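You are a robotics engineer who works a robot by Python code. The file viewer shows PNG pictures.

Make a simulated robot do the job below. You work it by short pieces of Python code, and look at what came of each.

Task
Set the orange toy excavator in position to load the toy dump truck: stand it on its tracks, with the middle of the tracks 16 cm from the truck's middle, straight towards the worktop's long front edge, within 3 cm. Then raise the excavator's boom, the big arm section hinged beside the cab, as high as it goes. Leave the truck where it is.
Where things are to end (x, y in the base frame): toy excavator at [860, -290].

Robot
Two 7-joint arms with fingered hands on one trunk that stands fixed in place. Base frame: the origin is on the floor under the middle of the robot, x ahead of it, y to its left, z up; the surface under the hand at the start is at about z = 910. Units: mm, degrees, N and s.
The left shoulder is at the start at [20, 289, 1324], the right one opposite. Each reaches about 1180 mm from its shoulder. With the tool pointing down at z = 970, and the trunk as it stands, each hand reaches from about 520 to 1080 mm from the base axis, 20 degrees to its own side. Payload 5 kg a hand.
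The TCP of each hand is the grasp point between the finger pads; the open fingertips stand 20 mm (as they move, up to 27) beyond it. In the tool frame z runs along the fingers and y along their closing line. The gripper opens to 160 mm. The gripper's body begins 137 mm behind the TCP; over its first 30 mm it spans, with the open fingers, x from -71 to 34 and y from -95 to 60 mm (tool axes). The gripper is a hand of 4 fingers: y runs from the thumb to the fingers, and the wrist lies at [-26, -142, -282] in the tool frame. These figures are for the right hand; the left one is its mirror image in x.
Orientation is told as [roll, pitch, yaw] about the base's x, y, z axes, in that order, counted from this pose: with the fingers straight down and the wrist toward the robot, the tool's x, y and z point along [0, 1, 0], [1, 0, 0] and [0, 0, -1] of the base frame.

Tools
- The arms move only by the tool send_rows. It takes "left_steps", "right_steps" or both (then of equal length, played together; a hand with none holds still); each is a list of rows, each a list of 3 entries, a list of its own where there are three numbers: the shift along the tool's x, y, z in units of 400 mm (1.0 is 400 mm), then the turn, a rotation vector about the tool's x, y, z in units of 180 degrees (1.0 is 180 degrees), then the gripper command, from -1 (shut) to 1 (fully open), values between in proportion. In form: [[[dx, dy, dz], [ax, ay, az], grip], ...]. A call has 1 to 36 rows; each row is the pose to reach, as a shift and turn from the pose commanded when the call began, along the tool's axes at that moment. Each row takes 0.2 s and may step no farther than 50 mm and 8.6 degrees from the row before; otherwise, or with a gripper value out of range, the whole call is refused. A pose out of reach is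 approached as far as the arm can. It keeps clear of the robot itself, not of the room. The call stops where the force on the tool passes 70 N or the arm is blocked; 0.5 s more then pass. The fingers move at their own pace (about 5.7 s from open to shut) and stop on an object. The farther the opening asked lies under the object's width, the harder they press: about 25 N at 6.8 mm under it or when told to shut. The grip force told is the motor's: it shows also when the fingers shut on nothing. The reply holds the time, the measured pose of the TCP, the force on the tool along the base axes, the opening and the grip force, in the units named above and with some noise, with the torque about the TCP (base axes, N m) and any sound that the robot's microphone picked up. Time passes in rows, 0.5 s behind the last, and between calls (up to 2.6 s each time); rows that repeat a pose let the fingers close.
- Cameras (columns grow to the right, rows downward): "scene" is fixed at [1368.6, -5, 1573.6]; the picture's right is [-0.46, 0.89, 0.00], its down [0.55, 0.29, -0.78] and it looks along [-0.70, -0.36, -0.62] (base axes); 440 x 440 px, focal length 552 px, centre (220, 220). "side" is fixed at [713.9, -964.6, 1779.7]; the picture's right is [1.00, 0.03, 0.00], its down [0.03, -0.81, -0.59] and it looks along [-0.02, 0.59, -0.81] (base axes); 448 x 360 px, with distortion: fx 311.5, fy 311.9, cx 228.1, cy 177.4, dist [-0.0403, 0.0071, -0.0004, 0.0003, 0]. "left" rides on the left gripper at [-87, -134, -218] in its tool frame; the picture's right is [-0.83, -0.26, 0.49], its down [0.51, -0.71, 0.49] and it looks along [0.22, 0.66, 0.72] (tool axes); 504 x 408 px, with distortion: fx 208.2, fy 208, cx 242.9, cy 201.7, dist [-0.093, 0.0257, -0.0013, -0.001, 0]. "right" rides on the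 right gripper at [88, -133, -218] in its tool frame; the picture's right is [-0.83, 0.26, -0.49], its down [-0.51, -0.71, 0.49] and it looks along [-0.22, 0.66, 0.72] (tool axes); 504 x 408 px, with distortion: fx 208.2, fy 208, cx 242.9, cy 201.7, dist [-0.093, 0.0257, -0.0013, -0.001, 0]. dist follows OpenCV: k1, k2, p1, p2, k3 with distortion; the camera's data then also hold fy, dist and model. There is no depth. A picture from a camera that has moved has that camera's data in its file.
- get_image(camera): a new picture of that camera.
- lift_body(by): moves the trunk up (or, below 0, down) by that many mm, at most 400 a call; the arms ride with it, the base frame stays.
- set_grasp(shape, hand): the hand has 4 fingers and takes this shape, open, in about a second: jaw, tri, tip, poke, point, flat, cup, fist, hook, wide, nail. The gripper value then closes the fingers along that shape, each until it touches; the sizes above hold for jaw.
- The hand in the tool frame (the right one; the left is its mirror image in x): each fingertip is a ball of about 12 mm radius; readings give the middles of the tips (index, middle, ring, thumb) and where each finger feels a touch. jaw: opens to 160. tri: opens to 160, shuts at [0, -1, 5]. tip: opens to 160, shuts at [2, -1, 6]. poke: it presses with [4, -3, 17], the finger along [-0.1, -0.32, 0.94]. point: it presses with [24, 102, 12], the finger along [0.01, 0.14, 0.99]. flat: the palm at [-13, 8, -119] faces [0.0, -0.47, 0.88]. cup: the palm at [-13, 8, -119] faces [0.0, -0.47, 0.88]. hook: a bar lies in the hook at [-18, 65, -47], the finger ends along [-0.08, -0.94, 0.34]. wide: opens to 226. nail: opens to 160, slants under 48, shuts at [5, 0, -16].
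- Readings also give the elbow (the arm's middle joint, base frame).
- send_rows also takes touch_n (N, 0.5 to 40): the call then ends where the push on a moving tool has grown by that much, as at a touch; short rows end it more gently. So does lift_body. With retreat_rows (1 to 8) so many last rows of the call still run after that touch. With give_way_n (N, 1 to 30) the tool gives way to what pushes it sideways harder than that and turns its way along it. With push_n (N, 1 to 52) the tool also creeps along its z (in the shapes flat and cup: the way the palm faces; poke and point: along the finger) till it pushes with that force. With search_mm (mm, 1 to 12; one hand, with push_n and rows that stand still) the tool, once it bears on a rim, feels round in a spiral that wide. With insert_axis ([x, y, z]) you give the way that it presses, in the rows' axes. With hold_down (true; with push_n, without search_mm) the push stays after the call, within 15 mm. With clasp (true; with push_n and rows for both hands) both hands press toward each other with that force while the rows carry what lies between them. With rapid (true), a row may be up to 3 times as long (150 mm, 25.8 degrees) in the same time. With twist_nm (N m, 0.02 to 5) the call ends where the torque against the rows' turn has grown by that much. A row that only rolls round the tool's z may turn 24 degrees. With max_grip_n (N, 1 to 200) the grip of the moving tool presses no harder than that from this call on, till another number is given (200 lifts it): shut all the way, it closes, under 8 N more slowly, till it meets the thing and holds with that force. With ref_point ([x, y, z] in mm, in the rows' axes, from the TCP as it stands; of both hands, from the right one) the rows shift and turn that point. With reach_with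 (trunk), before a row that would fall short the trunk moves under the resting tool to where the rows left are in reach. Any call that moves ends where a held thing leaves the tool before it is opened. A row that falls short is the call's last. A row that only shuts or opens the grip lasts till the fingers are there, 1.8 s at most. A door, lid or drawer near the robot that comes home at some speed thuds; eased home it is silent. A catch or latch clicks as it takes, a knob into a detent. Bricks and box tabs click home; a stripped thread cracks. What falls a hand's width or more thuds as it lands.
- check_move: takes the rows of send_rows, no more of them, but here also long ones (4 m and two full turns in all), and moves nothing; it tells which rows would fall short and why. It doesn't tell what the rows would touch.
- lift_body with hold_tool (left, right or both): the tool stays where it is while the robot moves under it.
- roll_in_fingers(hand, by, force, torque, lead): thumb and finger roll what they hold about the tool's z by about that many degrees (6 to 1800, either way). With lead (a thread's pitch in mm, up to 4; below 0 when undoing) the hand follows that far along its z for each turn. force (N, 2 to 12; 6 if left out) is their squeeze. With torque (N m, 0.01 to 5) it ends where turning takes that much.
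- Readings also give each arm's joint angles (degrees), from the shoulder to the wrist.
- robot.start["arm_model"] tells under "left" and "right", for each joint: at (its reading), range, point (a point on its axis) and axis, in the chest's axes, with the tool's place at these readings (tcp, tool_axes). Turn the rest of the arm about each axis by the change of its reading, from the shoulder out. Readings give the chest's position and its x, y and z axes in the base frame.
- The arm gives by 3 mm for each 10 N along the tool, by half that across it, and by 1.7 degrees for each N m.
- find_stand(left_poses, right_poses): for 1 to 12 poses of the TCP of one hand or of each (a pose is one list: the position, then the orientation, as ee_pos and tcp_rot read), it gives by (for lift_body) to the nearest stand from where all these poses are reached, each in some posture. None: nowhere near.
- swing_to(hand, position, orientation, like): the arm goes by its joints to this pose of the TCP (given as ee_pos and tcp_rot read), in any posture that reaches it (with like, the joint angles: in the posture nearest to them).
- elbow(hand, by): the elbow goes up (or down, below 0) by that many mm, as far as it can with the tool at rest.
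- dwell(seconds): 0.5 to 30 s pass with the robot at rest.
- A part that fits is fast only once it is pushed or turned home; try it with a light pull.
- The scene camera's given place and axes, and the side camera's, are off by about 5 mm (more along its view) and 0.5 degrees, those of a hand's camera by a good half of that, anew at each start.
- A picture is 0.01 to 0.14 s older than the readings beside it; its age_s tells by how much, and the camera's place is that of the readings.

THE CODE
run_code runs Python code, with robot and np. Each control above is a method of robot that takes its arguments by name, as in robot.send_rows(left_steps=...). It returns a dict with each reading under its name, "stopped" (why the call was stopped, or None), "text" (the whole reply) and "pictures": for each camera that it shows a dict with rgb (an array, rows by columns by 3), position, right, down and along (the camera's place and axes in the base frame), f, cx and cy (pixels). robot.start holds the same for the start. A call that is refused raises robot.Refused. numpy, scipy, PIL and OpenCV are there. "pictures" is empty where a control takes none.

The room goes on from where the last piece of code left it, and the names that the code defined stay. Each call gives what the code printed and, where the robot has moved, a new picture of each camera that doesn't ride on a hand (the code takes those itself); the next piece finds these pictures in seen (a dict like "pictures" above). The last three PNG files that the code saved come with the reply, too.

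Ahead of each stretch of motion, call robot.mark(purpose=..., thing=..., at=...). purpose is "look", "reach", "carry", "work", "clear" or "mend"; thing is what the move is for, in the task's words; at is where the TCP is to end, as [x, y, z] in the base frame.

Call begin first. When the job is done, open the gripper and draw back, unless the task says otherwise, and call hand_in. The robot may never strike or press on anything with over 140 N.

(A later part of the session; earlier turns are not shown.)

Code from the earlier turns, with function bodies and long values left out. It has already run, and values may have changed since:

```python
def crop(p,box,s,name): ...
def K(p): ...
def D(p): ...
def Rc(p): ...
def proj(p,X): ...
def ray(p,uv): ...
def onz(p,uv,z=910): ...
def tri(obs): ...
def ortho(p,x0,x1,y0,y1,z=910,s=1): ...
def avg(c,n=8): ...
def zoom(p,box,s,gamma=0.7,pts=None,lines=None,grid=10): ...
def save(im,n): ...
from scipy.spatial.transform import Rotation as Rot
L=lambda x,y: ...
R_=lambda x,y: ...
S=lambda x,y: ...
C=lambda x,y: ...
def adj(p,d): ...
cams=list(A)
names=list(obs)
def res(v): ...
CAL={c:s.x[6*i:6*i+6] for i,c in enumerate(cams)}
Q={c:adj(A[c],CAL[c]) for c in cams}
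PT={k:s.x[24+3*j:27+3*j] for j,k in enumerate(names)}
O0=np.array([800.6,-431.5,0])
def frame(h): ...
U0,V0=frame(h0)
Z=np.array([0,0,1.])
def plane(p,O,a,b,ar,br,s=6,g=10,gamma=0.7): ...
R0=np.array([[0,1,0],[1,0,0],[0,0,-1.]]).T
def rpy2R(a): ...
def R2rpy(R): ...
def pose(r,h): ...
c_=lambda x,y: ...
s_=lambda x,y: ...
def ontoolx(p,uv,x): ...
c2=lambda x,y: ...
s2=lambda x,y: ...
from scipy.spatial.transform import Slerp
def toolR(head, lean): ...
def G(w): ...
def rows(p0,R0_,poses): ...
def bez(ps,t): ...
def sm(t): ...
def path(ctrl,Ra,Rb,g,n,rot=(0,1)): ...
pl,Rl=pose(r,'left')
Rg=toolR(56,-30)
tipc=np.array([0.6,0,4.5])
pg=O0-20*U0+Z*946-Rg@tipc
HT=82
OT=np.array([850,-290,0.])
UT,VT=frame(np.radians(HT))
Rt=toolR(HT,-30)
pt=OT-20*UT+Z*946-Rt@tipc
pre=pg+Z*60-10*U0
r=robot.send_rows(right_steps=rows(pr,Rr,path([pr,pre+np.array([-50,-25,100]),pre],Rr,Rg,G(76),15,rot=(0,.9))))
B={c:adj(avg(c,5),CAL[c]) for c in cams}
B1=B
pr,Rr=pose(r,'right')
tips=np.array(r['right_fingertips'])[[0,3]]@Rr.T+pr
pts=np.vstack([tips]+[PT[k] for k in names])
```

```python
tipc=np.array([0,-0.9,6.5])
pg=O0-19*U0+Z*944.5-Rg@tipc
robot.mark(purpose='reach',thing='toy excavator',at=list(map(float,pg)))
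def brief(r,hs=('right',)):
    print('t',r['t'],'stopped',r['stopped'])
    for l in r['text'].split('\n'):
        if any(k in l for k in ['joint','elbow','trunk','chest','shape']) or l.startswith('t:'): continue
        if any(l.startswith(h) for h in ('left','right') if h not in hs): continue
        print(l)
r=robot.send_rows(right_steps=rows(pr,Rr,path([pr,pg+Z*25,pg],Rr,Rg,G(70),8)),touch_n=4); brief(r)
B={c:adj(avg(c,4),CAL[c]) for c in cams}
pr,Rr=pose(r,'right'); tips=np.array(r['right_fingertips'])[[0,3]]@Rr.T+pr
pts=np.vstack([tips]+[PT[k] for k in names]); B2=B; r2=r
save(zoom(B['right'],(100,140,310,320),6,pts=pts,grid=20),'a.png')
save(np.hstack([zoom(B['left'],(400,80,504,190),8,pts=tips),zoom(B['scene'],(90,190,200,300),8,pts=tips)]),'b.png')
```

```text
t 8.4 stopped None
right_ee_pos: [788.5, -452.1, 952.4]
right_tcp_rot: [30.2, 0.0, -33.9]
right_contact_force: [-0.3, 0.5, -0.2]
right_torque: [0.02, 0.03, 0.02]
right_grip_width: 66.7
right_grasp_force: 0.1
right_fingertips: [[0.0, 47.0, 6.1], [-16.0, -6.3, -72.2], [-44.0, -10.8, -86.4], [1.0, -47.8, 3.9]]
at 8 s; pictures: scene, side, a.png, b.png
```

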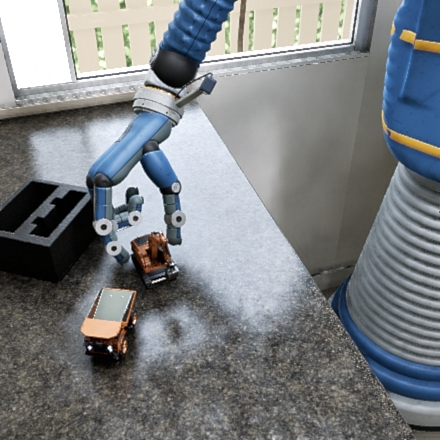

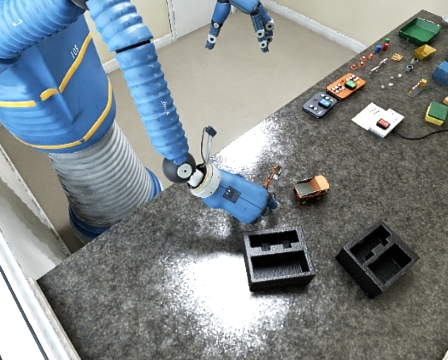

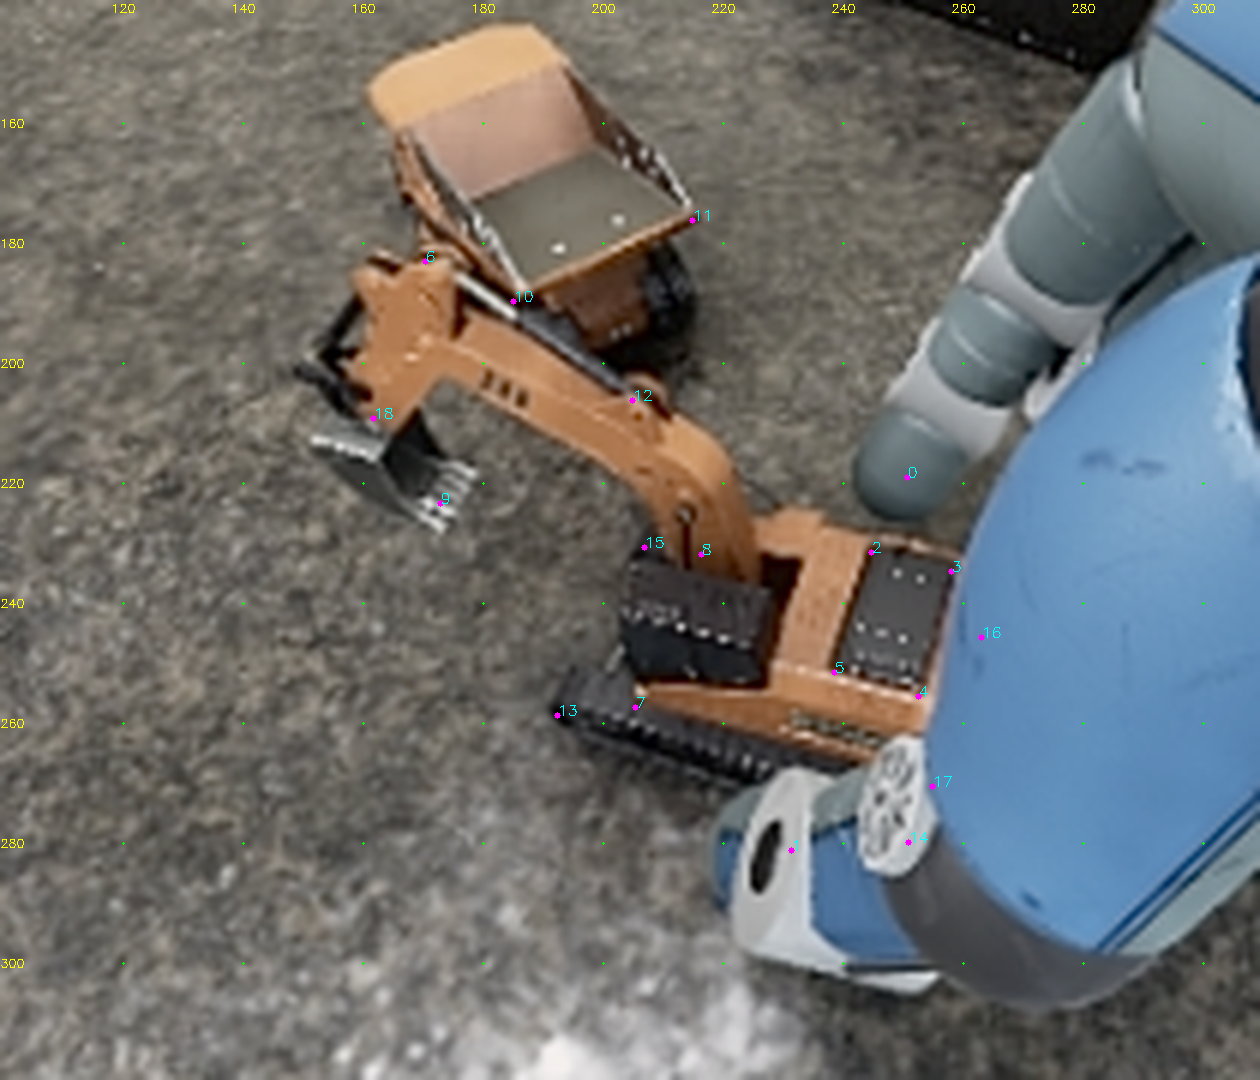

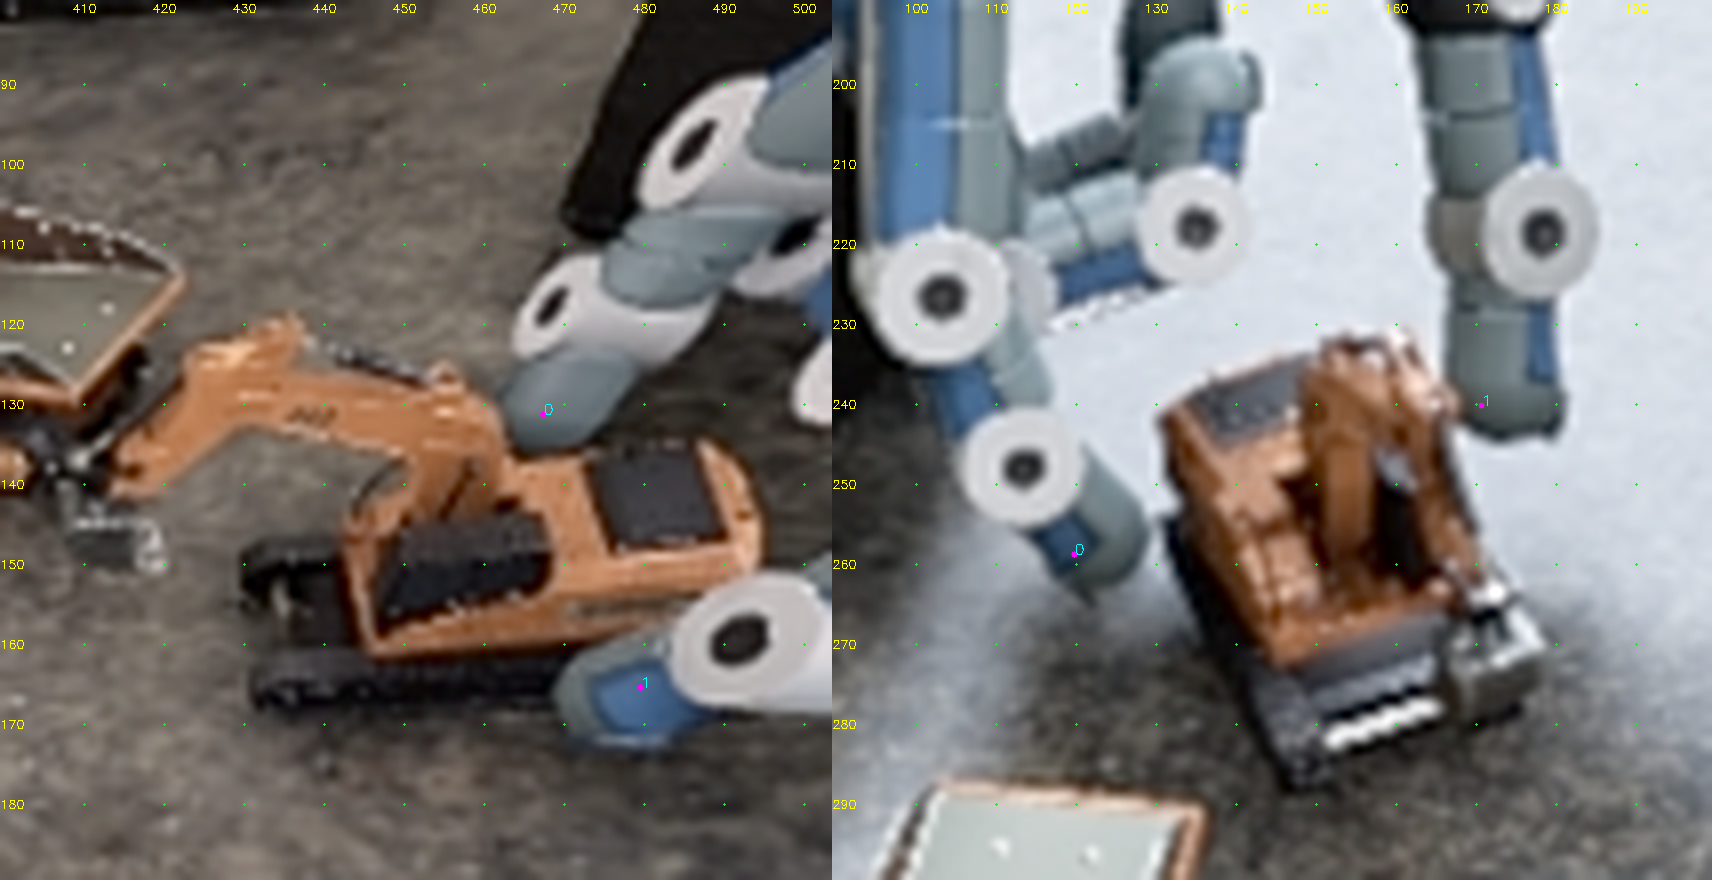

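```python
def uvz(X,O=O0,U=U0,V=V0): d=X-O; return np.array([d@U,d@V,d[2]]).round(1)
X,e=tri([(B['scene'],(122.6,257)),(B['left'],(468.6,129.3)),(B['right'],(250.8,217.5))]);print(uvz(X),e,uvz(tips[0]),uvz(tips[1]))
a1=lambda x,y:(B1['right'],(60+x/5-.5,120+y/5-.5)); a2=lambda x,y:(B2['right'],(100+x/6-.5,140+y/6-.5))
q=lambda t:(Q[t[0]],t[1])
for n,o in [('house top left edge at cab',[a2(772,665),a1(832,745),q(L(898,520)),q(R_(222,645))]),
 ('cyl pin',[a2(686,514),a1(775,645),q(L(775,380)),q(R_(258,472))]),
 ('text',[a2(503,390),a1(645,558),q(L(505,293))]),
 ('stickpin',[a2(428,342),a1(592,528),q(L(395,268))]),
 ('slot rear right',[a2(800,558),a1(855,660),q(C(302,360))]),
 ('cab top rear left',[a2(765,642),a1(828,730),q(L(885,505)),q(S(862,475))]),
 ]:
    X,e=tri(o);print(n,uvz(X),e)
save(np.hstack([plane(B2['right'],O0+5*V0,U0,Z,(-50,110),(900,1060)),plane(B2['right'],O0+21*V0,U0,Z,(-50,60),(900,1060))]),'a.png')
print([robot.get_image(camera='right')['pictures']['right']['position'] for i in range(3)], pr+Rr@np.array([88,-133,-218]))
```

```text
[-19.9 -45.7 952.9] [array([-1.5, -1.1]), array([-0.6,  0.9]), array([-1. ,  0.3])] [-20.7 -48.5 947.1] [-21.1  46.3 949.5]
house top left edge at cab [ -8.3  16.9 960.6] [array([-0.2,  1.3]), array([ 0.8, -0.4]), array([-0.2,  1.5]), array([ 1., -1.])]
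cyl pin [ 10.6   7.2 990.2] [array([-0.6,  2.2]), array([-0.1,  0.4]), array([-0.2, -0.3]), array([ 0.9, -0.4])]
text [  45.3    3.2 1013.5] [array([-0.8,  0.7]), array([0.6, 0.2]), array([-0.1, -0.5])]
stickpin [  59.4    2.2 1021. ] [array([-1. ,  0.9]), array([ 0.8, -0.1]), array([-0.1, -0.4])]
slot rear right [ -6.   -8.8 962.9] [array([-0.5,  0.4]), array([-0.1,  0.1]), array([-0.5, -0.2])]
cab top rear left [ -6.3  19.  972.9] [array([-1.9,  1. ]), array([-0.8, -0.2]), array([ 1.7, -0.7]), array([0.2, 0.5])]
[array([ 659.4, -406.2, 1183. ]), array([ 659.4, -406.2, 1183. ]), array([ 659.4, -406.2, 1183. ])] [ 659.36692246 -405.81011092 1185.07766213]
at 8 s; pictures: a.png
```

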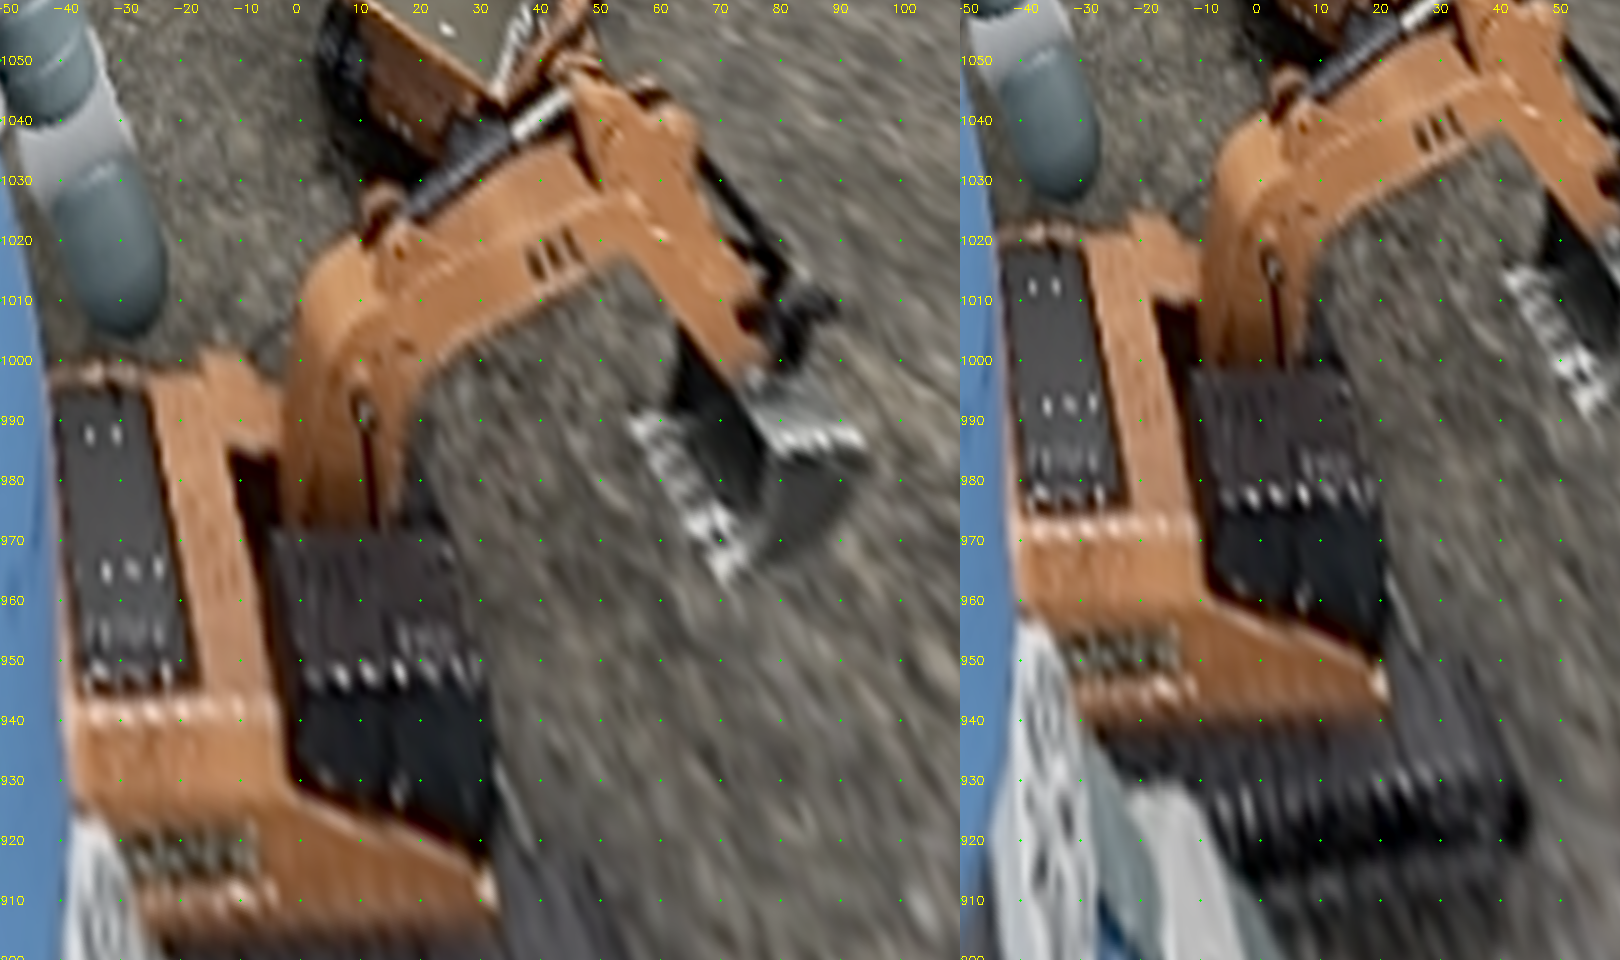

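```python
robot.mark(purpose='reach',thing='toy excavator',at=list(map(float,pg-3*Z)))
r=robot.send_rows(right_steps=rows(pr,Rr,[(pr-3*Z+1.5*U0,Rr,G(60)),(pr-3*Z+1.5*U0,Rr,G(20))]),max_grip_n=18); brief(r)
B={c:adj(avg(c,4),CAL[c]) for c in cams}
pr,Rr=pose(r,'right'); tips=np.array(r['right_fingertips'])[[0,3]]@Rr.T+pr
pts=np.vstack([tips]+[PT[k] for k in names]); B3=B; r3=r
save(zoom(B['right'],(100,140,310,320),6,pts=pts,grid=20),'a.png')
save(np.hstack([zoom(B['left'],(400,80,504,190),8,pts=tips),zoom(B['scene'],(90,190,200,300),8,pts=tips)]),'b.png')
```

```text
t 10.0 stopped None
right_ee_pos: [790.5, -450.1, 949.2]
right_tcp_rot: [30.2, 0.0, -33.9]
right_contact_force: [0.9, 0.2, 0.0]
right_torque: [0.01, -0.03, 0.0]
right_grip_width: 39.5
right_grasp_force: 17.9
right_fingertips: [[0.9, 31.9, 5.4], [-15.2, -6.2, -85.1], [-44.9, -10.4, -98.1], [0.1, -30.1, 4.5]]
right_touch: [[1.5, 23.6, 6.4], -, -, [0.3, -19.4, 4.1]]
at 10 s; pictures: scene, side, a.png, b.png
```

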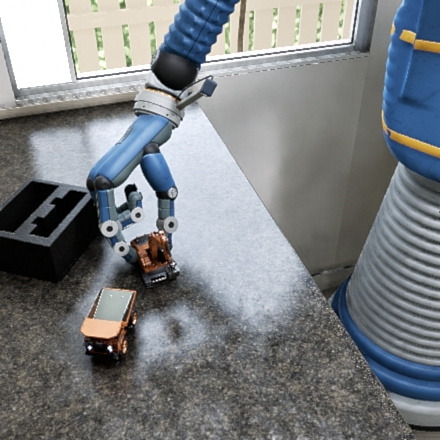

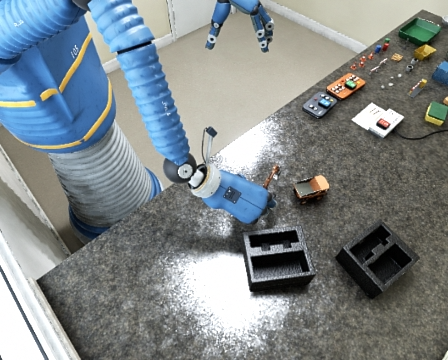

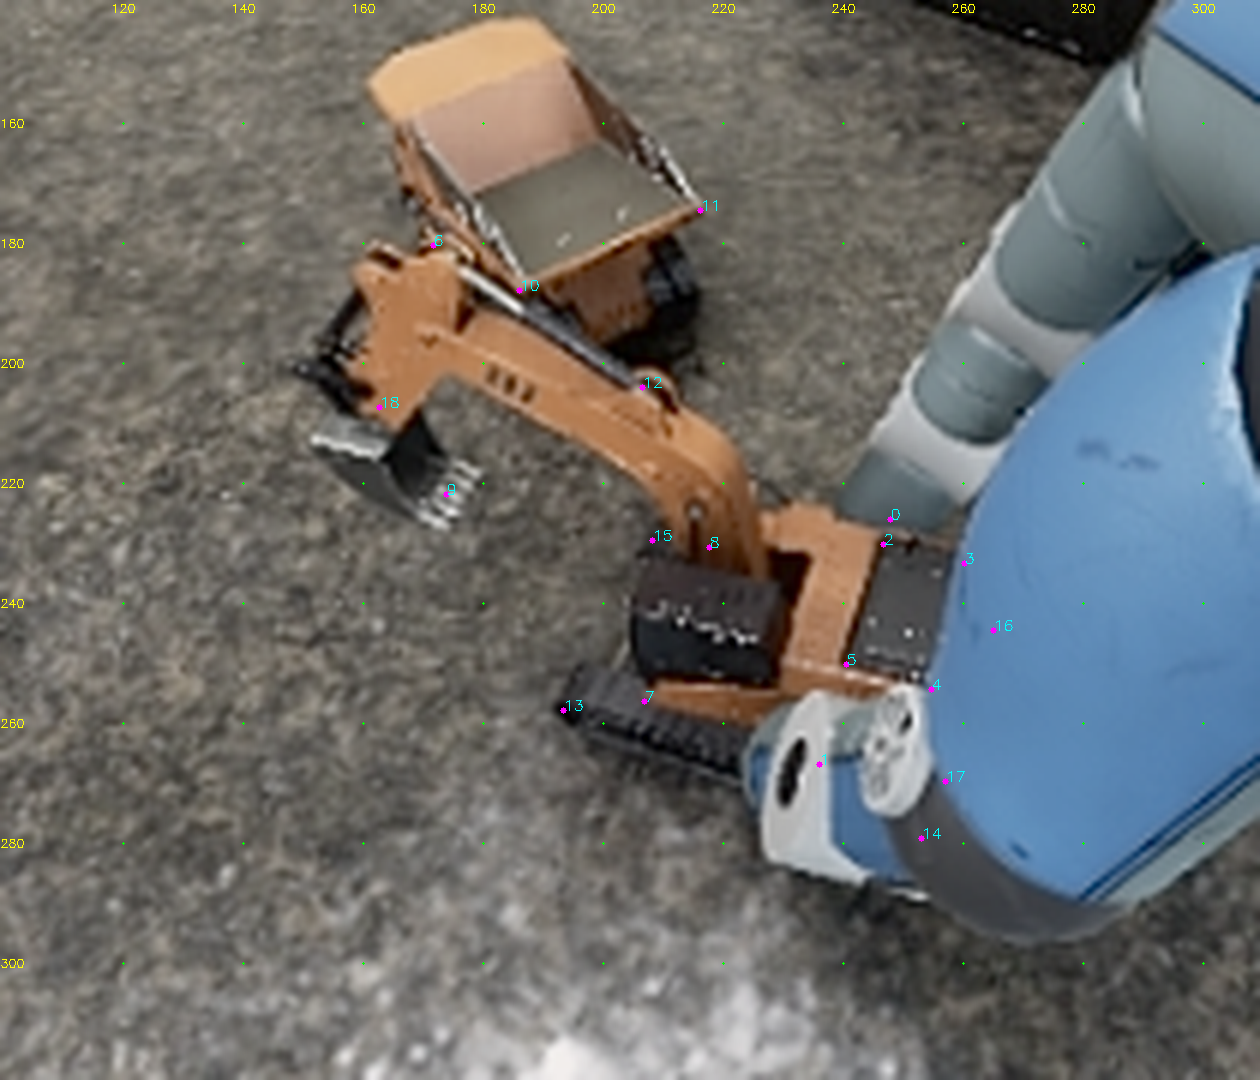

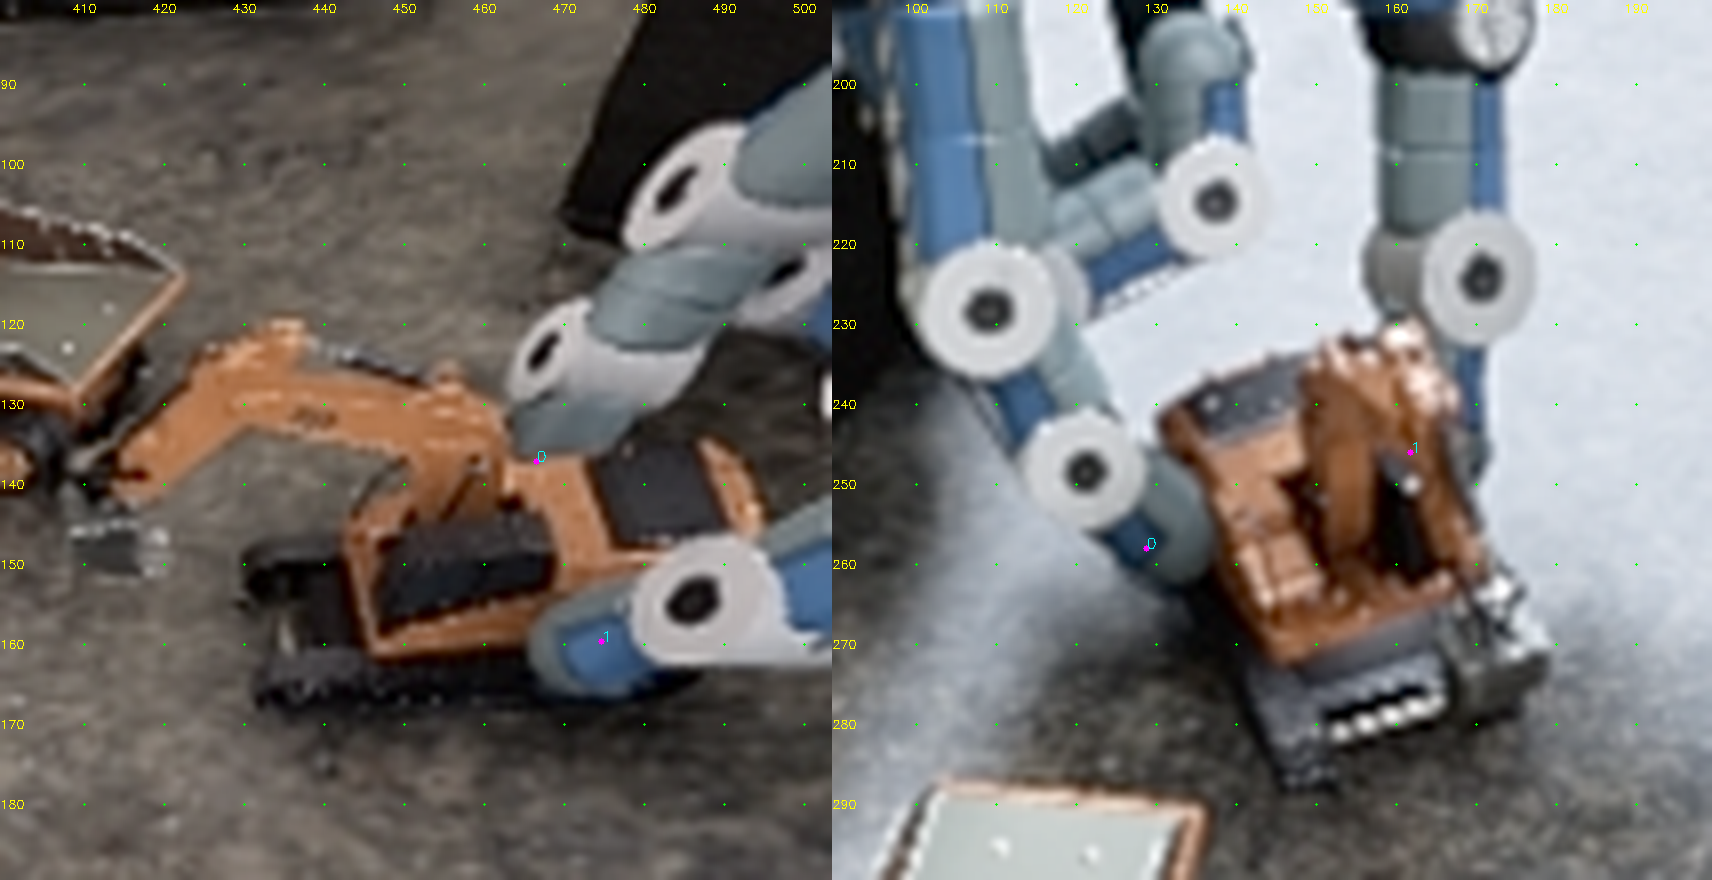

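```python
hand=np.array([[1,32,5,12],[6,45,-20,16],[11,60,-60,18],[-20,50,-57,18],[-17,4,-58,16],[-54,40,-66,19],[-48,-2,-72,17],[-58,50,-140,22]],float)
rel=Rr.T@(O0+Z*pr[2]-pr)
for HT,OT in [(82,(850,-290)),(73,(846,-286)),(70,(846,-286))]:
    Rt=Rot.from_euler('z',HT-56,degrees=True).as_matrix()@Rr; pt=np.array([*OT,pr[2]])-Rt@rel
    W=hand[:,:3]@Rt.T+pt
    edge=np.vstack([np.linspace([897,-396,970],[965,-368,982],30),np.linspace([897,-396,970],[913,-446,970],20)])
    print(HT,pt.round(),(np.linalg.norm(W[:,None]-edge,axis=2).min(1)-hand[:,3]).round())
    UT,VT=frame(np.radians(HT)); Rb=toolR(HT,30); pb=np.array([*OT,0])+40*UT+Z*1010-Rb@tipc
    pl,Rl=pose(r,'left')
    print(robot.check_move(left_steps=rows(pl,Rl,[(pb-Rb[:,2]*80,Rb,0),(pb,Rb,0),(pb-50*UT+Z*6,Rb,0)]))['text'].split('\n')[0])
W=hand[:,:3]@Rr.T+pr
save(np.hstack([zoom(B['side'],(200,150,320,270),7,pts=W),zoom(B['scene'],(70,160,190,280),7,pts=W)]),'b.png')
```

```text
82 [ 849. -311.  949.] [76. 54. 40. 18. 52.  2. 47. 54.]
every row is in reach
73 [ 842. -307.  949.] [78. 55. 42. 23. 66. 22. 66. 66.]
every row is in reach
70 [ 841. -306.  949.] [77. 54. 41. 25. 69. 28. 71. 71.]
every row is in reach
at 10 s; pictures: scene, side, b.png
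```

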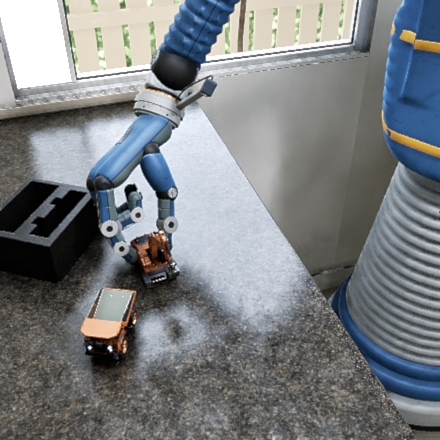

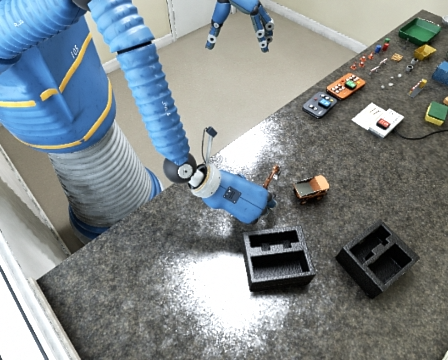

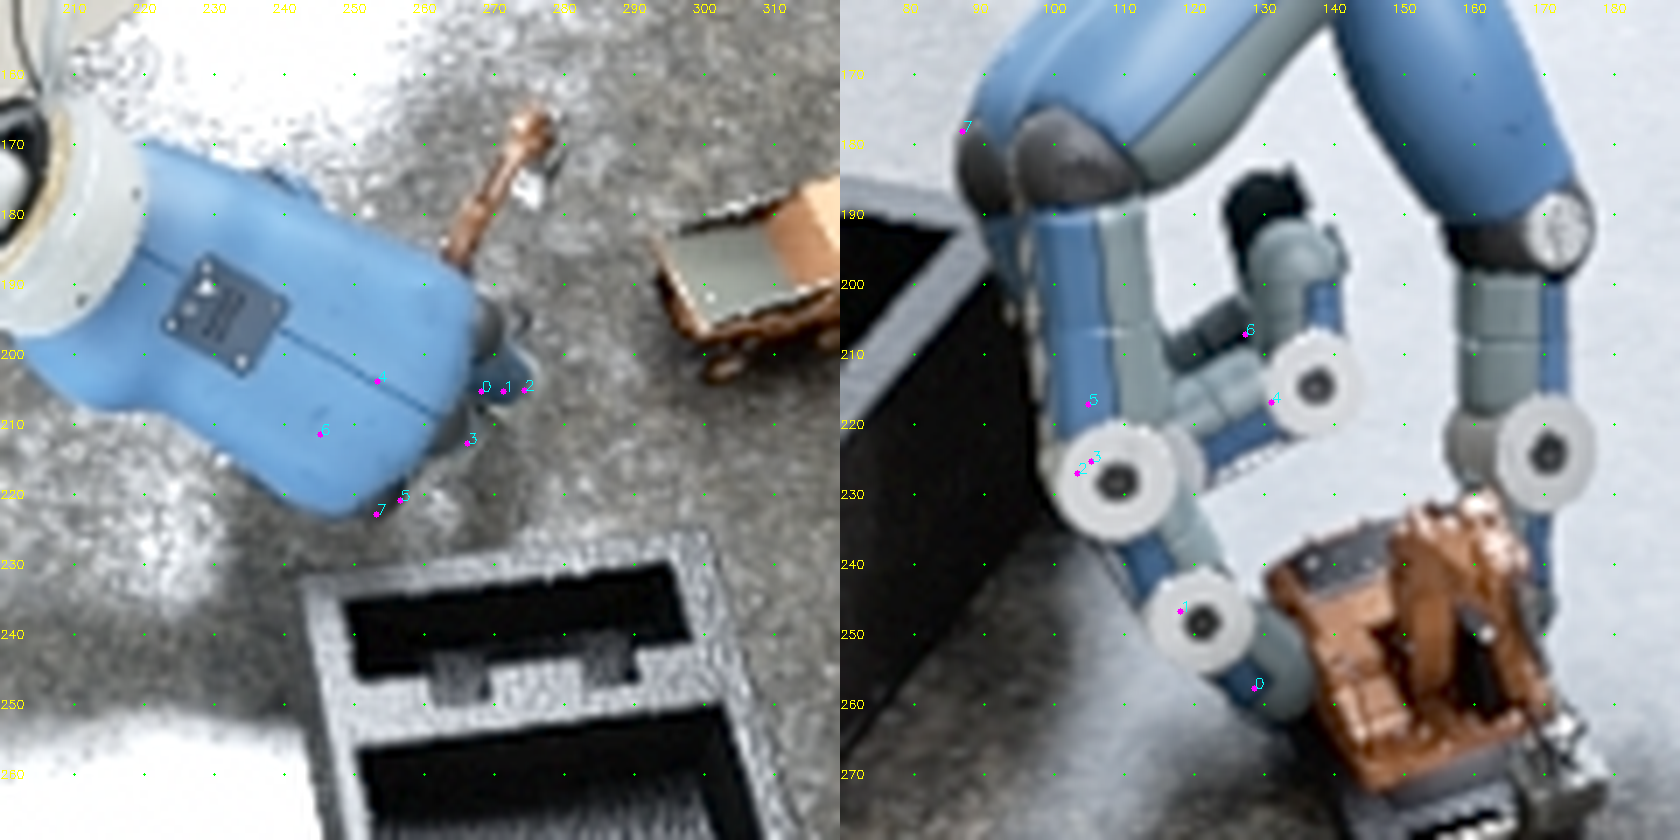

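```python
HT=72; OT=np.array([849,-288,0.]); UT,VT=frame(np.radians(HT))
zg=pr[2]
Rt=Rot.from_euler('z',HT-56,degrees=True).as_matrix()@Rr; pt=OT+Z*pr[2]-Rt@rel
ps=path([pr,pr+Z*55,pt+np.array([-25,-15,50]),pt+Z*12],Rr,Rt,G(20),13,rot=(.15,.95))
print(min((np.linalg.norm((hand[:,:3]@R.T+p)[:,None]-edge,axis=2).min(1)-hand[:,3]).min() for p,R,g in ps))
robot.mark(purpose='carry',thing='toy excavator',at=list(map(float,pt)))
r=robot.send_rows(right_steps=rows(pr,Rr,ps)); brief(r)
B={c:adj(avg(c,4),CAL[c]) for c in cams}
p3,R3=pose(r3,'right'); pr,Rr=pose(r,'right')
pts=(np.array([PT[k] for k in names])-p3)@R3@Rr.T+pr
save(zoom(B['right'],(100,140,310,320),6,pts=pts,grid=20),'a.png')
save(np.hstack([zoom(B['left'],(340,80,480,220),6,pts=pts),zoom(B['scene'],(130,220,270,360),6,pts=pts)]),'b.png')
```

```text
25.401139546599985
t 13.1 stopped None
right_ee_pos: [843.3, -308.8, 959.2]
right_tcp_rot: [29.9, 0.3, -17.9]
right_contact_force: [1.1, -0.7, -0.9]
right_torque: [0.0, 0.02, 0.01]
right_grip_width: 38.1
right_grasp_force: 18.1
right_fingertips: [[1.7, 33.2, 5.7], [-15.5, -4.3, -92.5], [-47.0, -7.0, -103.1], [0.1, -30.1, 4.5]]
right_touch: [[2.2, 24.7, 5.5], -, -, [-0.1, -19.2, 3.8]]
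at 13 s; pictures: scene, side, a.png, b.png
```

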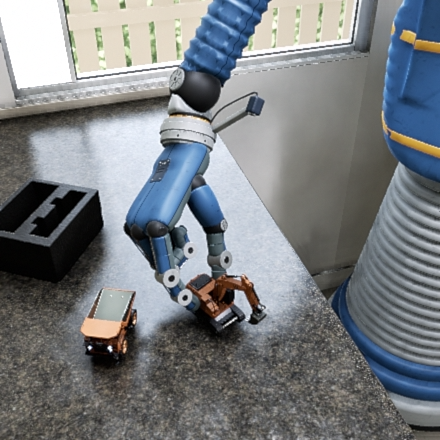

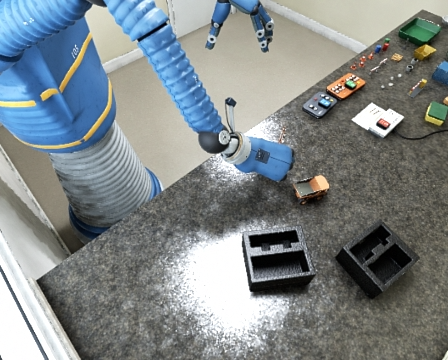

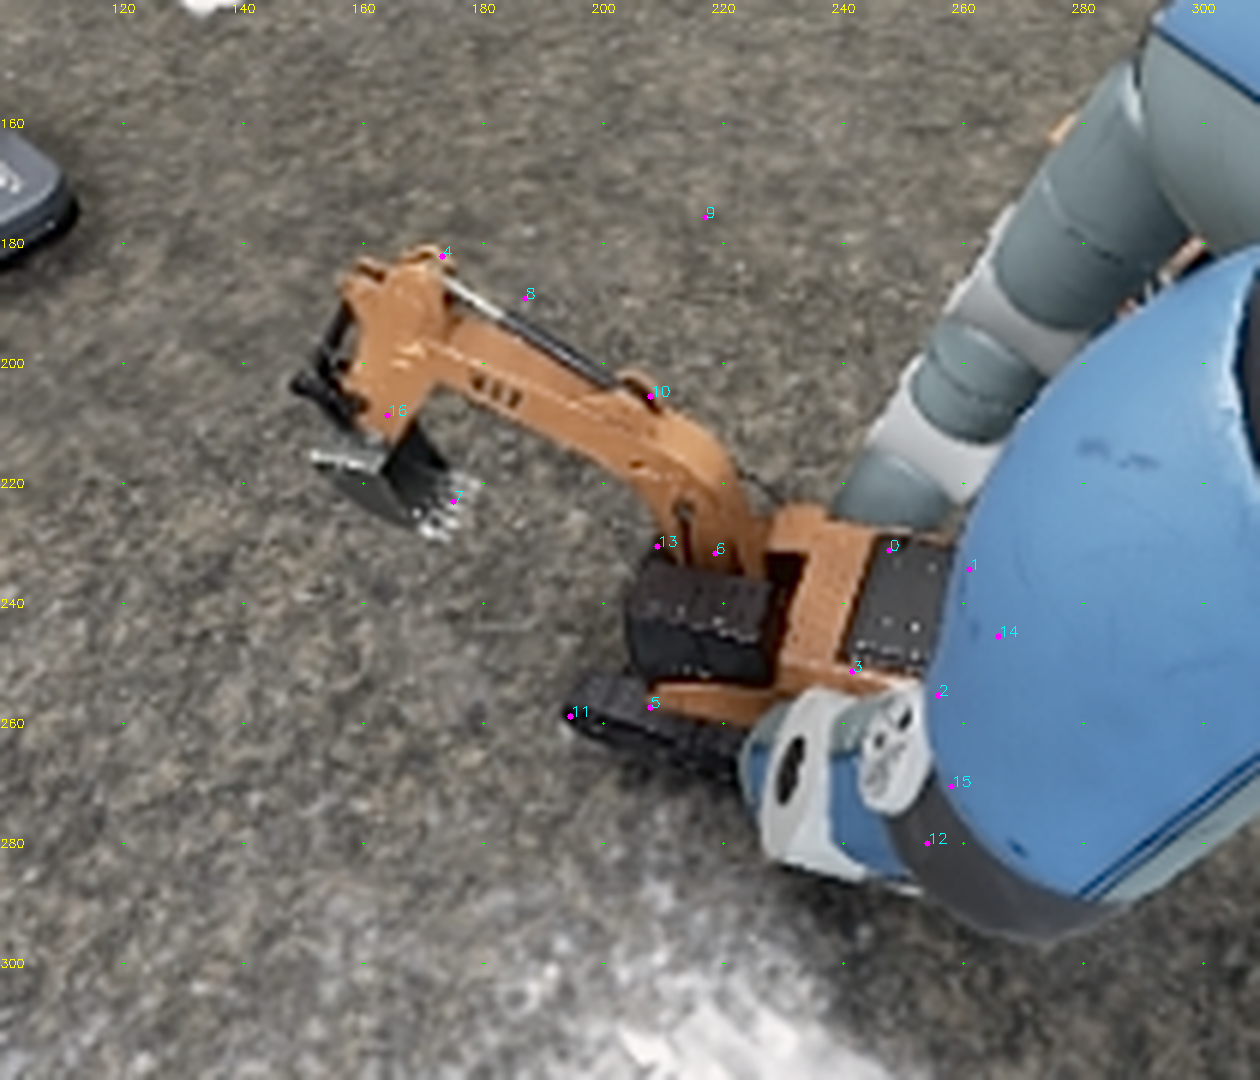

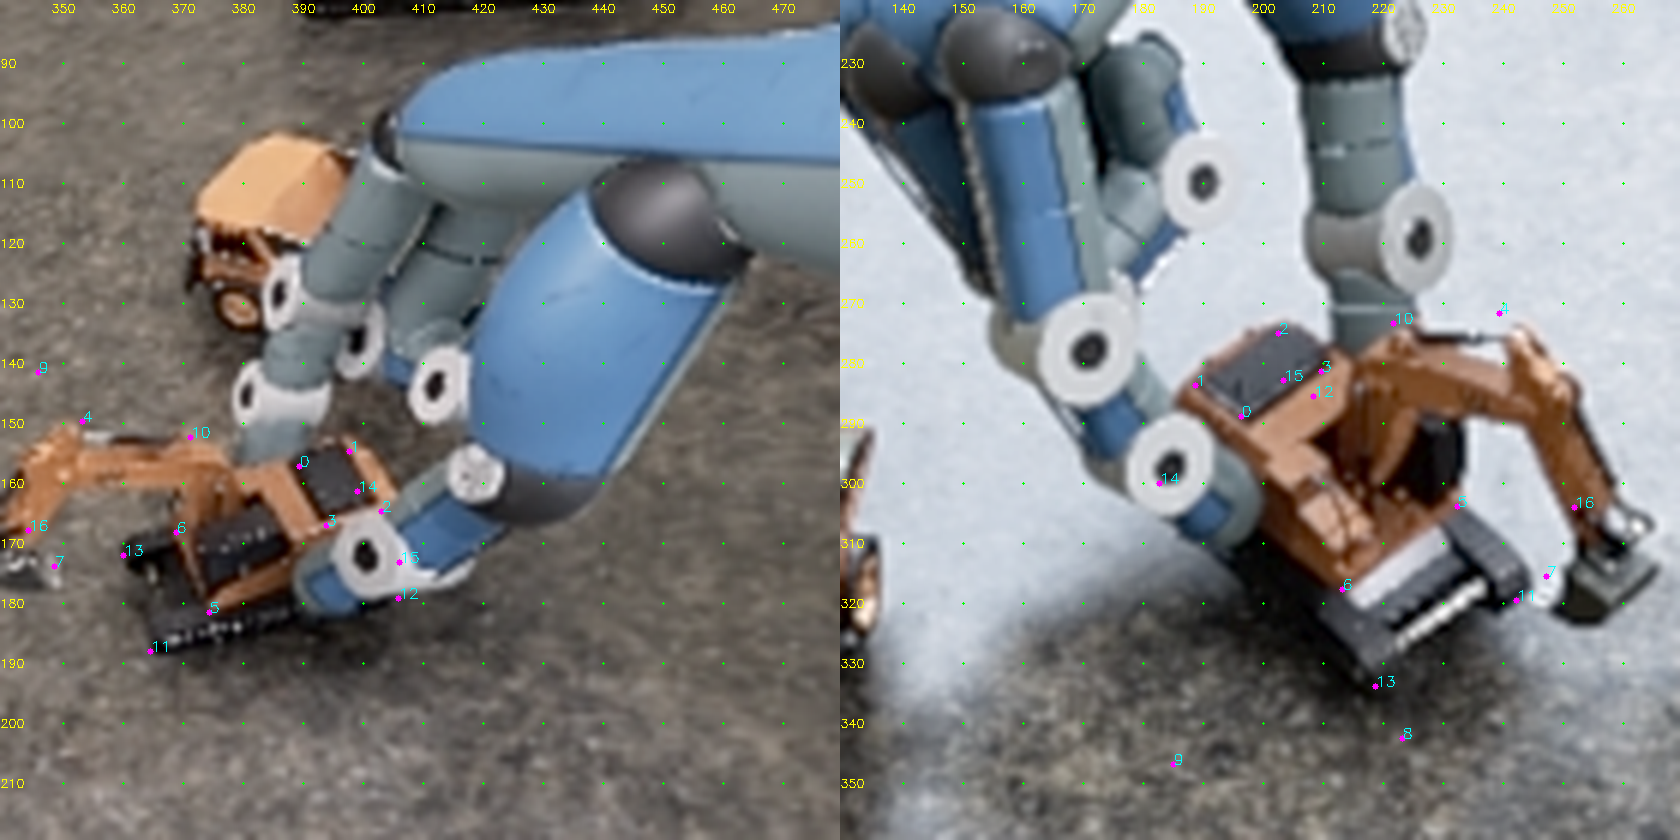

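```python
robot.mark(purpose='carry',thing='toy excavator',at=list(map(float,pt)))
r=robot.send_rows(right_steps=rows(pr,Rr,[(pr-Z*d,Rr,G(20)) for d in [3,6,8,9.5,11,12,13,14,15,16]]),touch_n=4); brief(r)
B={c:adj(avg(c,4),CAL[c]) for c in cams}
pr,Rr=pose(r,'right')
TOY=np.array([uvz(PT[k]) for k in names if not k.startswith('trR')])
def W_(q,O=None,U=None,V=None):
    q=np.array(q,float); return (OT if O is None else O)+q@np.array([UT if U is None else U,VT if V is None else V,Z])
pts=W_(TOY)
save(zoom(B['right'],(100,140,310,320),6,pts=pts,grid=20),'a.png')
save(np.hstack([zoom(B['left'],(320,110,420,210),9,pts=pts),zoom(B['scene'],(175,255,275,355),9,pts=pts)]),'b.png')
```

```text
t 15.5 stopped stopped in row 10 (right hand): the force on the tool changed by as much as was asked; the commanded pose now lies on the row's line, as far along as the tool got
right_ee_pos: [843.8, -309.6, 948.3]
right_tcp_rot: [29.9, 0.2, -18.0]
right_contact_force: [-0.5, 0.2, 1.5]
right_torque: [0.0, -0.05, 0.01]
right_grip_width: 37.9
right_grasp_force: 17.7
right_fingertips: [[2.4, 31.9, 6.7], [-15.5, -4.3, -92.5], [-47.0, -7.0, -103.1], [1.2, -30.0, 3.9]]
right_touch: [[2.3, 23.7, 6.2], -, -, [1.2, -20.3, 4.4]]
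stopped in row 10 (right hand): the force on the tool changed by as much as was asked; the commanded pose now lies on the row's line, as far along as the tool got
at 16 s; pictures: scene, side, a.png, b.png
```

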